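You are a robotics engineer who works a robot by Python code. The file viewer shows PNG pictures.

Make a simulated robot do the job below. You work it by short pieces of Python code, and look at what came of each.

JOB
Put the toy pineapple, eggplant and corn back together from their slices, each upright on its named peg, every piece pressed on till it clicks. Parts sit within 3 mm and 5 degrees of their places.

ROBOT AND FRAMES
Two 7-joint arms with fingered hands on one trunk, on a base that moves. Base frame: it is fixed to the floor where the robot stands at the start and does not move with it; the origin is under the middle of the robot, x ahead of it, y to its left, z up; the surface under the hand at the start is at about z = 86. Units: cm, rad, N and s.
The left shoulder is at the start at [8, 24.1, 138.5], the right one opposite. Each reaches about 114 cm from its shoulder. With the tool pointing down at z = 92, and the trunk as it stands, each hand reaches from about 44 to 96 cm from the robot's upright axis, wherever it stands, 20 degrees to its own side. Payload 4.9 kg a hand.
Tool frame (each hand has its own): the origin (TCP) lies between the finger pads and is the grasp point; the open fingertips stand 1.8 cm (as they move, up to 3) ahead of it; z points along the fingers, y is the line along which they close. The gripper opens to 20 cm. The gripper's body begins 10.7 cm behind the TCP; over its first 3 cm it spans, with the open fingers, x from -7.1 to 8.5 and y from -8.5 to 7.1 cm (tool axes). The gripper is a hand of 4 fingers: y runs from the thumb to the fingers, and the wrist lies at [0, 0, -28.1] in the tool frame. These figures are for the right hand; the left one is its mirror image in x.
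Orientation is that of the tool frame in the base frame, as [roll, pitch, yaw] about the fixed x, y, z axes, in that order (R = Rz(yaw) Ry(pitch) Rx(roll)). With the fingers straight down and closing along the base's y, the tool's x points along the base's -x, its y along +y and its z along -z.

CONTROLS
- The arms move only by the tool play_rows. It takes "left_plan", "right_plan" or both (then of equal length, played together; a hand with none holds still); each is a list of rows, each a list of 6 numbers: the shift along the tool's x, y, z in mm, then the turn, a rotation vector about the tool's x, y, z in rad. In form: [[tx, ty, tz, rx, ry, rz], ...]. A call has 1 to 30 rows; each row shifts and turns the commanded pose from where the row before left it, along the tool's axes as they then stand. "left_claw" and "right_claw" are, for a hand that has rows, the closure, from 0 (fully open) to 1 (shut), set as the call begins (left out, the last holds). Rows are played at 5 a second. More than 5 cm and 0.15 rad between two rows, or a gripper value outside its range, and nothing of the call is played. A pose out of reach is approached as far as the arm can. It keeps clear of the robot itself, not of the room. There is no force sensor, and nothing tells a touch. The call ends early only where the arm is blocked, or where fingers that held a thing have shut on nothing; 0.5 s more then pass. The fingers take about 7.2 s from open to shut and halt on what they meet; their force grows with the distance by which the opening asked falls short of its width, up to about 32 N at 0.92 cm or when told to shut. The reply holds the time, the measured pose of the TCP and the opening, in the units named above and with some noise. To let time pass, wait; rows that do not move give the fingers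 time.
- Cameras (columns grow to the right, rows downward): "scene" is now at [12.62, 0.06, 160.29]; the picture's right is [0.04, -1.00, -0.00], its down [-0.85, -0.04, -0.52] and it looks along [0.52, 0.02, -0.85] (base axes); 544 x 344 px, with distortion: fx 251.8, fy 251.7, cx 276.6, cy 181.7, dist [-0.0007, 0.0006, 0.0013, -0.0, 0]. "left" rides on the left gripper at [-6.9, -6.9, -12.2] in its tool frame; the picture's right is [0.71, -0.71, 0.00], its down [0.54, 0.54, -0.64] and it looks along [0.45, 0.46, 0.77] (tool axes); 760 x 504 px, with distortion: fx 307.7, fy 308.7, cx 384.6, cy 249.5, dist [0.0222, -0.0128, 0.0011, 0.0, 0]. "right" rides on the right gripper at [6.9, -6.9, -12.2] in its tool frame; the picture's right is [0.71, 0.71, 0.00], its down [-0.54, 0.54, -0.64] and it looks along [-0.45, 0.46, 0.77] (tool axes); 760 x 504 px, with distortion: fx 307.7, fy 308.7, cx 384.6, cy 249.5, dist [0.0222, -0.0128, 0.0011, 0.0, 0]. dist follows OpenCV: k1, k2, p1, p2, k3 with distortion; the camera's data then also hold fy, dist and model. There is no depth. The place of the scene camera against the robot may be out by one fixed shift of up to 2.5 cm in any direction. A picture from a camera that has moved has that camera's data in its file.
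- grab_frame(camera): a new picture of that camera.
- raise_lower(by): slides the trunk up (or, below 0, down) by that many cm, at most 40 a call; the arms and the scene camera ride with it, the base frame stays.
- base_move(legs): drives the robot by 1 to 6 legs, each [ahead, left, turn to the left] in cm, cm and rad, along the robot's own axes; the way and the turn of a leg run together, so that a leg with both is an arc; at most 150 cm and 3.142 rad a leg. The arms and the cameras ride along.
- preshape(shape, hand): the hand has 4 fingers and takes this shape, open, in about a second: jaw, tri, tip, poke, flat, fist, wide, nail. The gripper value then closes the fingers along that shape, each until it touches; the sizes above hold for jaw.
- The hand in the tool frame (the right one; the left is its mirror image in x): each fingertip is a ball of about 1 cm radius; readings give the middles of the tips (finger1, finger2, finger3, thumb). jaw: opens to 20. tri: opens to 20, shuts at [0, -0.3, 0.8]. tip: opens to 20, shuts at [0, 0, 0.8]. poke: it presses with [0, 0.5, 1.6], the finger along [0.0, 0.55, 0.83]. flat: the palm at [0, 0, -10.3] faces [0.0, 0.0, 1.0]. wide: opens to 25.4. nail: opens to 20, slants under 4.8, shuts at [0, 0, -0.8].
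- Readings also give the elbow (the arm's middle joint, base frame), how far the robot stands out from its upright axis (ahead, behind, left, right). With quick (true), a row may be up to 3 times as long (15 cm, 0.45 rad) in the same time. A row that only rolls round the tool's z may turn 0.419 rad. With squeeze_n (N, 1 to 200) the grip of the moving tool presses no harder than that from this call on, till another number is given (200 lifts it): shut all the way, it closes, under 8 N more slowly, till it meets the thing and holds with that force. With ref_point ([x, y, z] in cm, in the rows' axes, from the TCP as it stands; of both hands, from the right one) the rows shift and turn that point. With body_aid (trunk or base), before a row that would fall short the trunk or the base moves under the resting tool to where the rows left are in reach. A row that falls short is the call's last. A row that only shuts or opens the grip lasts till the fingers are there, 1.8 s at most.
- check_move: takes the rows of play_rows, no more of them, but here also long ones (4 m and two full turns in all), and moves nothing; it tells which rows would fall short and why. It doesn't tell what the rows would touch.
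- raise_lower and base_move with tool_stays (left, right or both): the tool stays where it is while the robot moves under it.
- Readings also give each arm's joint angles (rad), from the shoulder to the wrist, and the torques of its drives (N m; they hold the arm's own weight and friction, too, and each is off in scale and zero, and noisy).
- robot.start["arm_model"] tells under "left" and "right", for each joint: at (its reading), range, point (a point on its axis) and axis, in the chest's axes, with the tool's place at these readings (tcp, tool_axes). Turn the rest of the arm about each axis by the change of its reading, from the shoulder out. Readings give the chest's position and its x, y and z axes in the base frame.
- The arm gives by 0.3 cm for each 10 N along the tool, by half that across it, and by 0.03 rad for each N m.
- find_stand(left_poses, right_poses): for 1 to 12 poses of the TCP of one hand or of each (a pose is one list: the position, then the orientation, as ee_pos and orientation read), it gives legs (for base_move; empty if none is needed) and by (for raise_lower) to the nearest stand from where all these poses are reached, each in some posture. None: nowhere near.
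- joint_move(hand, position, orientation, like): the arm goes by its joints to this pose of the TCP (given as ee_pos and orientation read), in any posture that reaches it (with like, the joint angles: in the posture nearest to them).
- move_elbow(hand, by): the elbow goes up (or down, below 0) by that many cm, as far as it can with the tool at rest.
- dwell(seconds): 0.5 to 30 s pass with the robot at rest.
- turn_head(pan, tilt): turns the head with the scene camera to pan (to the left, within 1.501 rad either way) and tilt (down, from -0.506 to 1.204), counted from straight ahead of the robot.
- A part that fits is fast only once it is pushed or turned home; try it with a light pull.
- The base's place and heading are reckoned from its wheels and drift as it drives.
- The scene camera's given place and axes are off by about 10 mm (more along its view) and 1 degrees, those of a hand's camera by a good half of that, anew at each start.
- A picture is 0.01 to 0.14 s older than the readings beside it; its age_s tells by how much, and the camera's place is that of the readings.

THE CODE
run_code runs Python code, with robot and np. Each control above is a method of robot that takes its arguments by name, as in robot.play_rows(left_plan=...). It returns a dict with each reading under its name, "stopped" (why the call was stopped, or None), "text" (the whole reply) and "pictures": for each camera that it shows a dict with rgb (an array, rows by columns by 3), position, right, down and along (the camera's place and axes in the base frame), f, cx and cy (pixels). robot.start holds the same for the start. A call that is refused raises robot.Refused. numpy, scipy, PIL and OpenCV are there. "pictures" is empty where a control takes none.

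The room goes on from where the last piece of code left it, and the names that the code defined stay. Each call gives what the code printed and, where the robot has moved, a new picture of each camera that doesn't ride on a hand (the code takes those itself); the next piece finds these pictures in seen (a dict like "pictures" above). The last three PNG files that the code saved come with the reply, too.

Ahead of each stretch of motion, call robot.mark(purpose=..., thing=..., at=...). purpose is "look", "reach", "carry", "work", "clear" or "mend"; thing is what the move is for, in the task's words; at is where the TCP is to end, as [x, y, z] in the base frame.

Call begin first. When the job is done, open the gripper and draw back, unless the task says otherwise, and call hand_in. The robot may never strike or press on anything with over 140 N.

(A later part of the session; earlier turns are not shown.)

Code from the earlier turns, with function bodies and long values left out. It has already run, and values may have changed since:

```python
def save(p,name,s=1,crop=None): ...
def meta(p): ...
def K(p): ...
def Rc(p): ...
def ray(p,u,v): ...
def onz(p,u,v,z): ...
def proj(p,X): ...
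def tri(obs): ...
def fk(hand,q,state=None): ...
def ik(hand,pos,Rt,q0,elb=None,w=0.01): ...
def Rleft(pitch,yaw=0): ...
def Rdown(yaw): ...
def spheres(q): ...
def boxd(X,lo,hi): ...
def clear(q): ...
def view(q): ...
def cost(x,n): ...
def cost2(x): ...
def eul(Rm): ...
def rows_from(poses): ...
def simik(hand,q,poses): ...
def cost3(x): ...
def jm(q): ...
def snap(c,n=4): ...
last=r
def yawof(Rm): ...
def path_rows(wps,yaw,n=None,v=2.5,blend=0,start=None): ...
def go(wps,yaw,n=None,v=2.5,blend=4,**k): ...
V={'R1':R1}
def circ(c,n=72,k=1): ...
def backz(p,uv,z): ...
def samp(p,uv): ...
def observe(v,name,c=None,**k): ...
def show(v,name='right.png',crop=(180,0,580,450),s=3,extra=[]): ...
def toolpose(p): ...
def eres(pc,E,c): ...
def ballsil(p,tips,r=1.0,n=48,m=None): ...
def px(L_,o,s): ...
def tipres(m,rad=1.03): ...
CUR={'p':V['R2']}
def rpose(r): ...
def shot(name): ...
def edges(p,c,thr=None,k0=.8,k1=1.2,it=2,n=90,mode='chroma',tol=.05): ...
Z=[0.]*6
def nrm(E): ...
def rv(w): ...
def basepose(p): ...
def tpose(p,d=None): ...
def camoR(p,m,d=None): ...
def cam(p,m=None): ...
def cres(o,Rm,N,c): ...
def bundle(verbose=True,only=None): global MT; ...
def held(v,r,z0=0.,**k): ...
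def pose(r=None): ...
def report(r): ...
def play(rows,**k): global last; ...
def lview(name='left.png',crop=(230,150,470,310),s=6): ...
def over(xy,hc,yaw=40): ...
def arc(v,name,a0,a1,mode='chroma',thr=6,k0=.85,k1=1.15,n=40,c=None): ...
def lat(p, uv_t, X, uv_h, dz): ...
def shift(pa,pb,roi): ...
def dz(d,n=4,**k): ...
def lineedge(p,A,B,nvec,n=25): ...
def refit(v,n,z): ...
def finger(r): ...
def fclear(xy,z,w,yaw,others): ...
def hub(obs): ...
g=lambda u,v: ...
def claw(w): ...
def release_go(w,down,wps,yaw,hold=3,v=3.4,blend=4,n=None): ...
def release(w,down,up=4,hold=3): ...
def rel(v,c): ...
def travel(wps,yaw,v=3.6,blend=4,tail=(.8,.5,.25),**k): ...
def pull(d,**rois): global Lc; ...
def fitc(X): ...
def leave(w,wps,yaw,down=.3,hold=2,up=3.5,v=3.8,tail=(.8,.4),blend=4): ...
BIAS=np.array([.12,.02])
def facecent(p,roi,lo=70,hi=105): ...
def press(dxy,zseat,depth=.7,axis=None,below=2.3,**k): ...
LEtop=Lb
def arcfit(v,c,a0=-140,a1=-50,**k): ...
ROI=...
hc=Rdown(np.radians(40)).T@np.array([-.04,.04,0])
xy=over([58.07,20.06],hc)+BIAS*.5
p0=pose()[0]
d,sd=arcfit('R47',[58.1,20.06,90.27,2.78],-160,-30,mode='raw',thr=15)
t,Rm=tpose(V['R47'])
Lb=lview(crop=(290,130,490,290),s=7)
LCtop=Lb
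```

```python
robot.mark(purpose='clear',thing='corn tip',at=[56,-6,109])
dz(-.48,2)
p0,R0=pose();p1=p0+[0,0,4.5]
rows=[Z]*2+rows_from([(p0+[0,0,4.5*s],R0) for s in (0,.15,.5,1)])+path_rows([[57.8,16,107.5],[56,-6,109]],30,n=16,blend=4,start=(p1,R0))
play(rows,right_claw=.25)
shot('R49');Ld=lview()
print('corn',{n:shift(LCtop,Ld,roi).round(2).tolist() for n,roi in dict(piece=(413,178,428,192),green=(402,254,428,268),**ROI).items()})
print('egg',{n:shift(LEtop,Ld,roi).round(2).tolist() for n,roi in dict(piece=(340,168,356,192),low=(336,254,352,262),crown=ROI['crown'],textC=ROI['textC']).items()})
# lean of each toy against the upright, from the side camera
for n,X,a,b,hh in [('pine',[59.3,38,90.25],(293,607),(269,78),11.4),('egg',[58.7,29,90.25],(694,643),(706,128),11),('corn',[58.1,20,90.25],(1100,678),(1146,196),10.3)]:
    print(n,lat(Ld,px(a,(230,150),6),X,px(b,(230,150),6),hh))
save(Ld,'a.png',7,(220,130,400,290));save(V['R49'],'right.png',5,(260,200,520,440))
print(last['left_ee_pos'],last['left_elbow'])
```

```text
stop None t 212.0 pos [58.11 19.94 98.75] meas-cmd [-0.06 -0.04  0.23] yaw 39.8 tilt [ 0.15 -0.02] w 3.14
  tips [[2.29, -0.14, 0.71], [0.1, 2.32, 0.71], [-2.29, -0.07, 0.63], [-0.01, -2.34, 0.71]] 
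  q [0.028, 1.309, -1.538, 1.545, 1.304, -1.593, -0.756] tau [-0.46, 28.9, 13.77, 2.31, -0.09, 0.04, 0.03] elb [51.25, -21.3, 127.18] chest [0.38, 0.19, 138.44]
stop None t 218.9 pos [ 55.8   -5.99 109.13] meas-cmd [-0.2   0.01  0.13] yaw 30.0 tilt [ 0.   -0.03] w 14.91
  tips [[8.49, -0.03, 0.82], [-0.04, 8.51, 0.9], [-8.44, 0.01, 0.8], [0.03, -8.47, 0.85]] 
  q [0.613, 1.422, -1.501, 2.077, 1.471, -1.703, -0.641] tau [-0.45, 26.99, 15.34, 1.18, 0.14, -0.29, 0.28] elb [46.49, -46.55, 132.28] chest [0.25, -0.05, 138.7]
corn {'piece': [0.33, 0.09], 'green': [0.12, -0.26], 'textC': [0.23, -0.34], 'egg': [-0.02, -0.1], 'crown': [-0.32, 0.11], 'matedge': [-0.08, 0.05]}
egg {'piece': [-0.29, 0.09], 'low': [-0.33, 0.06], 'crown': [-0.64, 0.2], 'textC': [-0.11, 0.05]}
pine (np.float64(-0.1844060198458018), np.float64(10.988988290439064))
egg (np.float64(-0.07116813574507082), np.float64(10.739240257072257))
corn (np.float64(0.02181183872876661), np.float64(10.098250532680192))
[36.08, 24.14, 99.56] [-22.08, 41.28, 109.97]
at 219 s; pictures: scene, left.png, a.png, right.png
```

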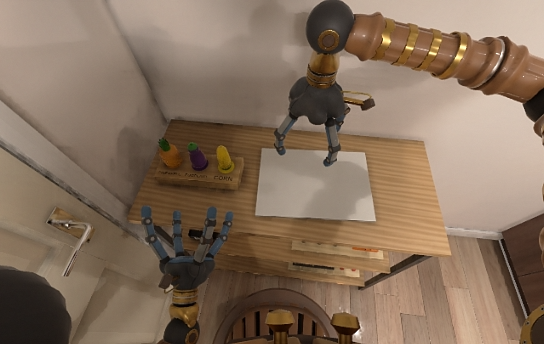

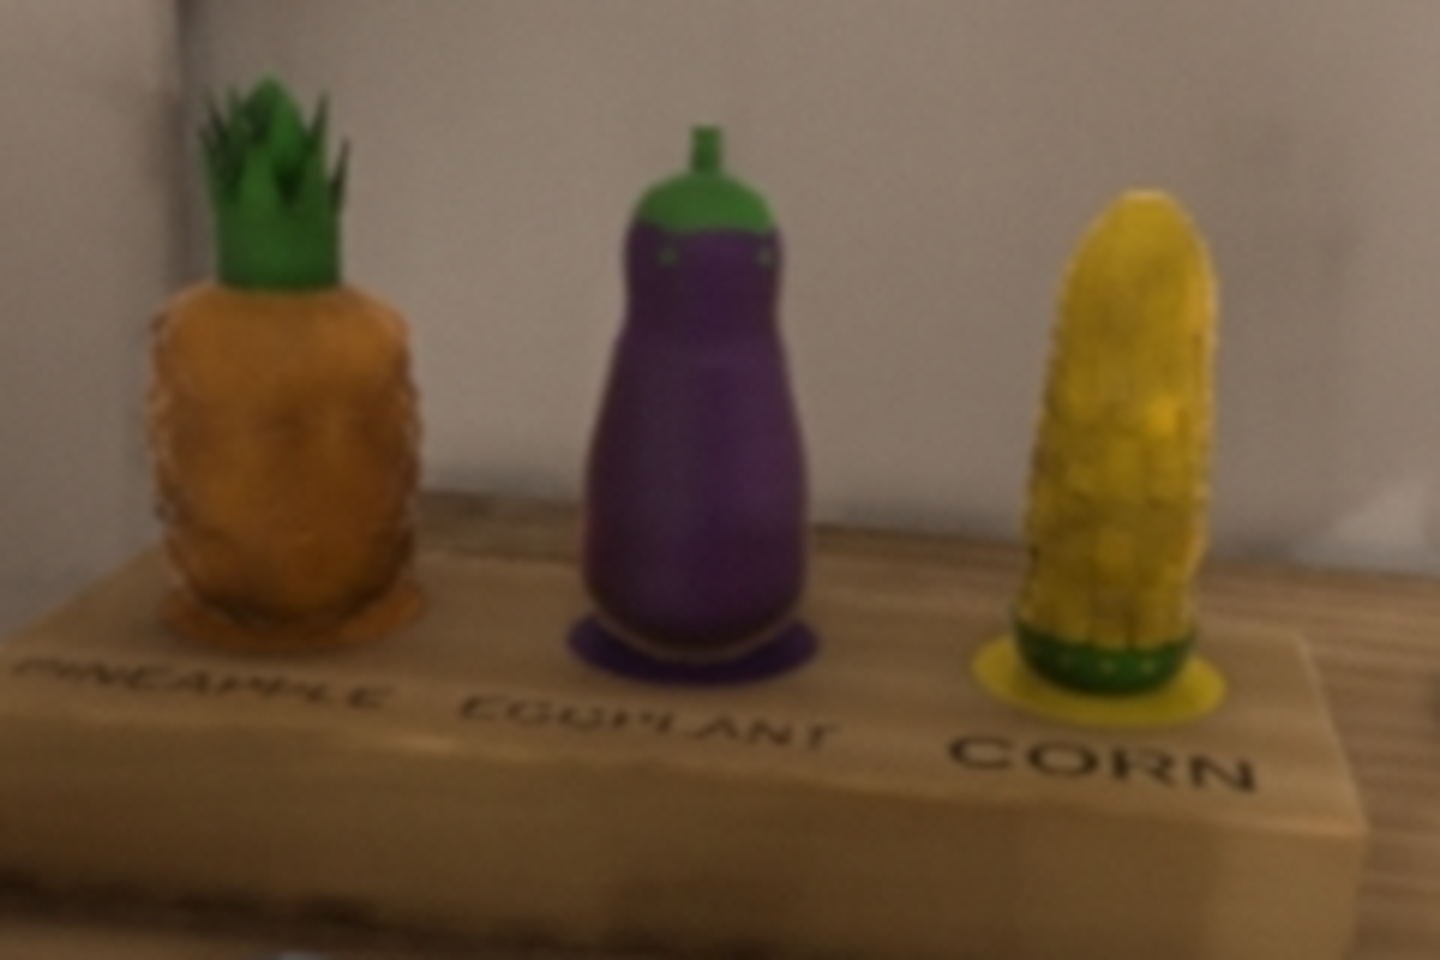

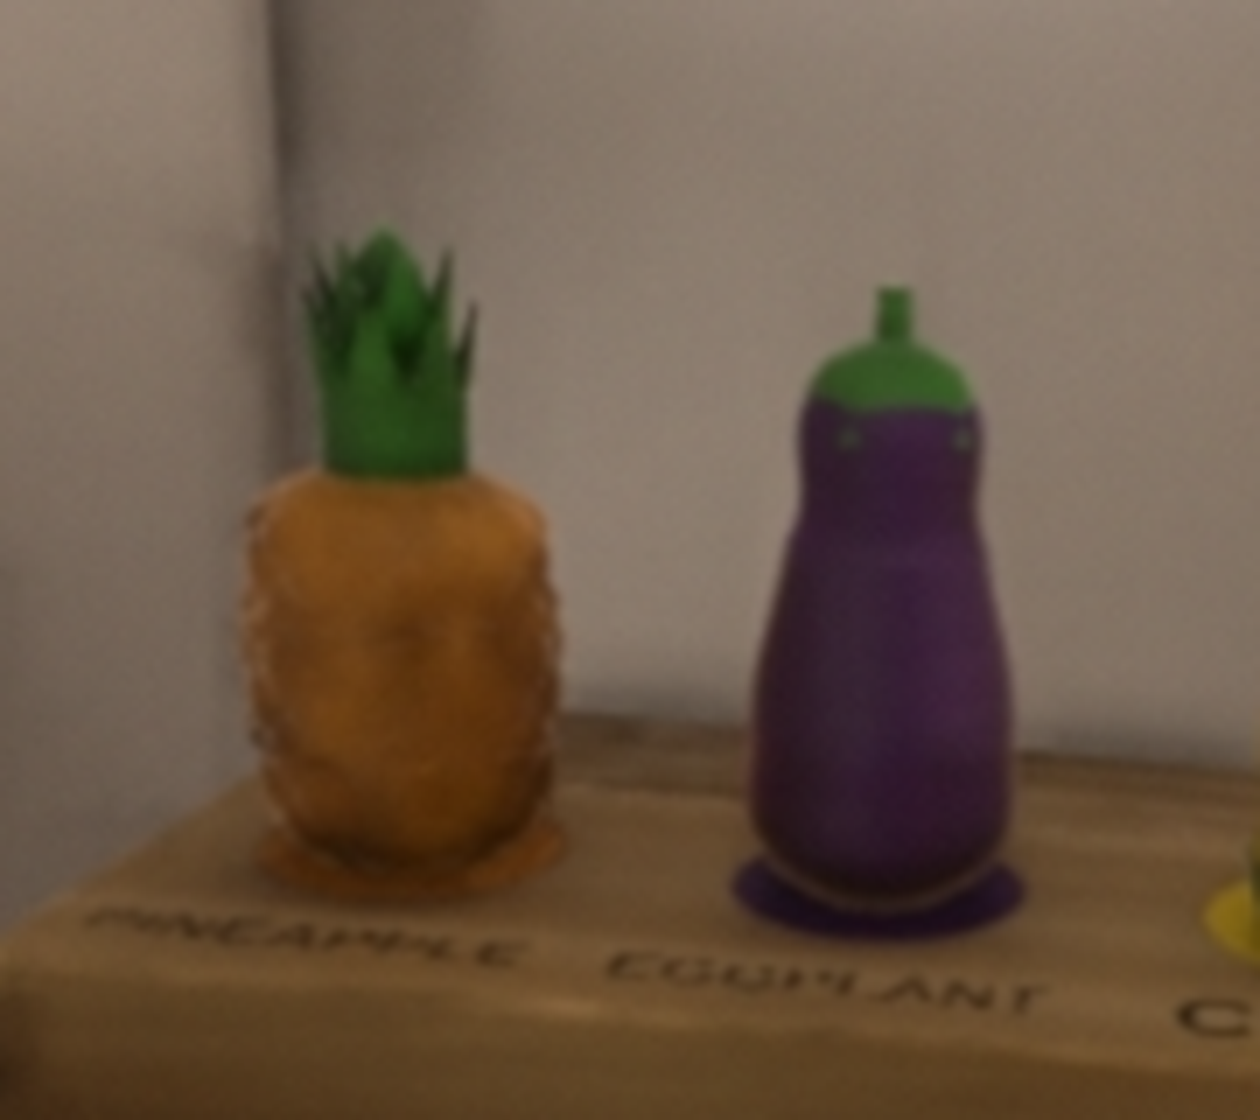

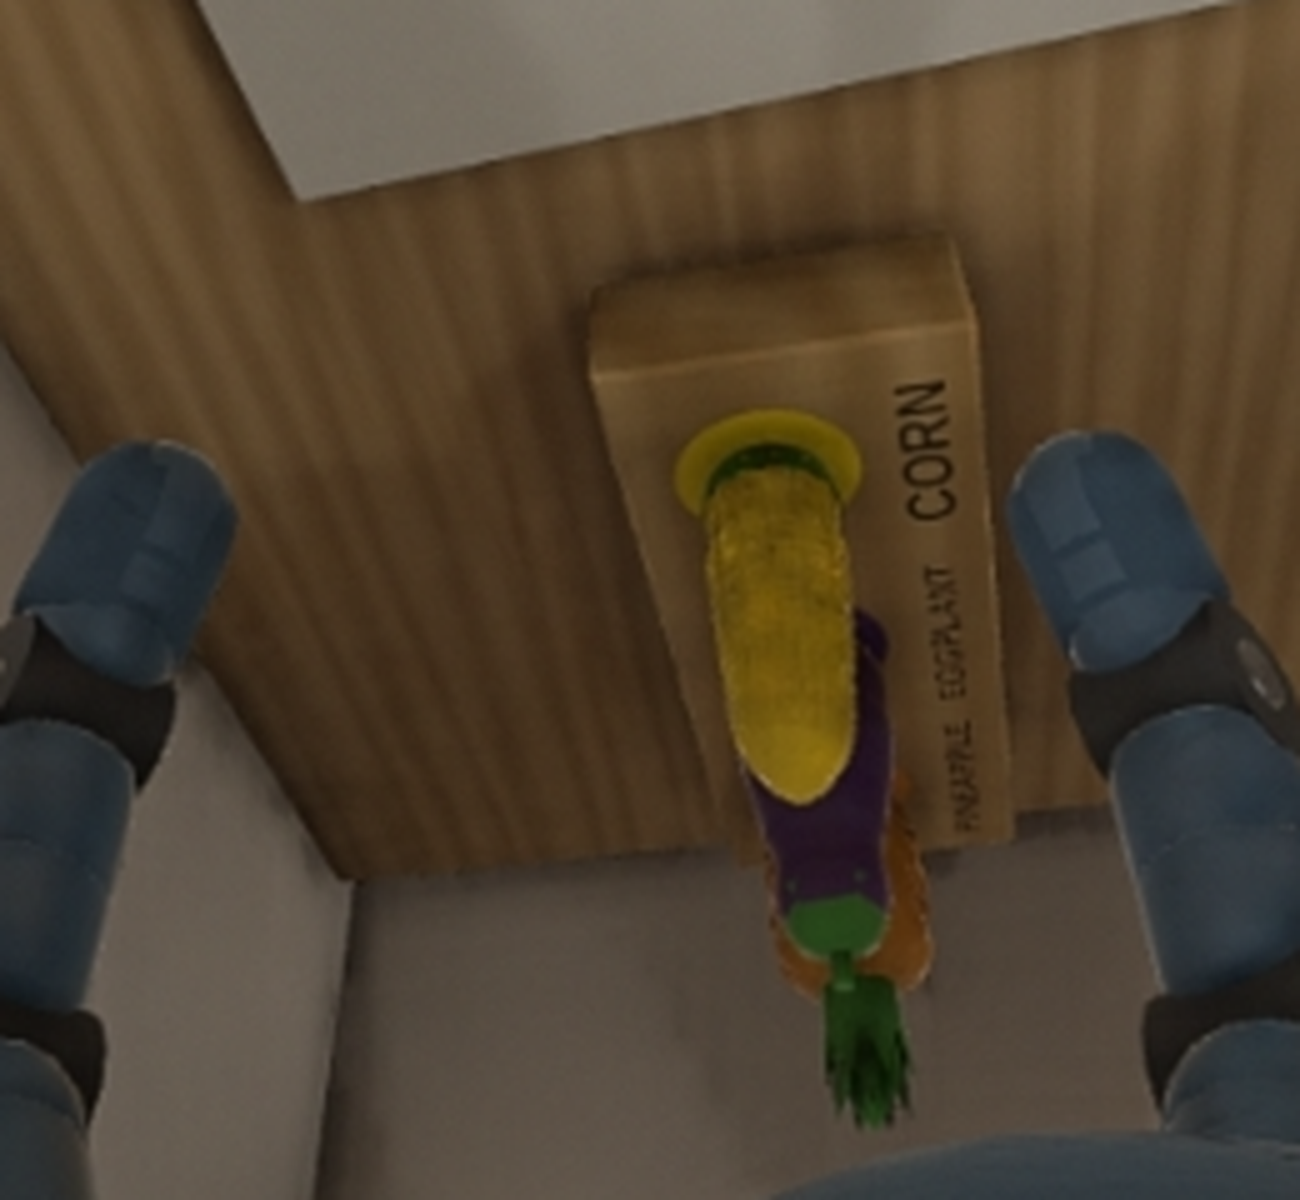

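Request:
hand_in()

```text
Handed in.
```

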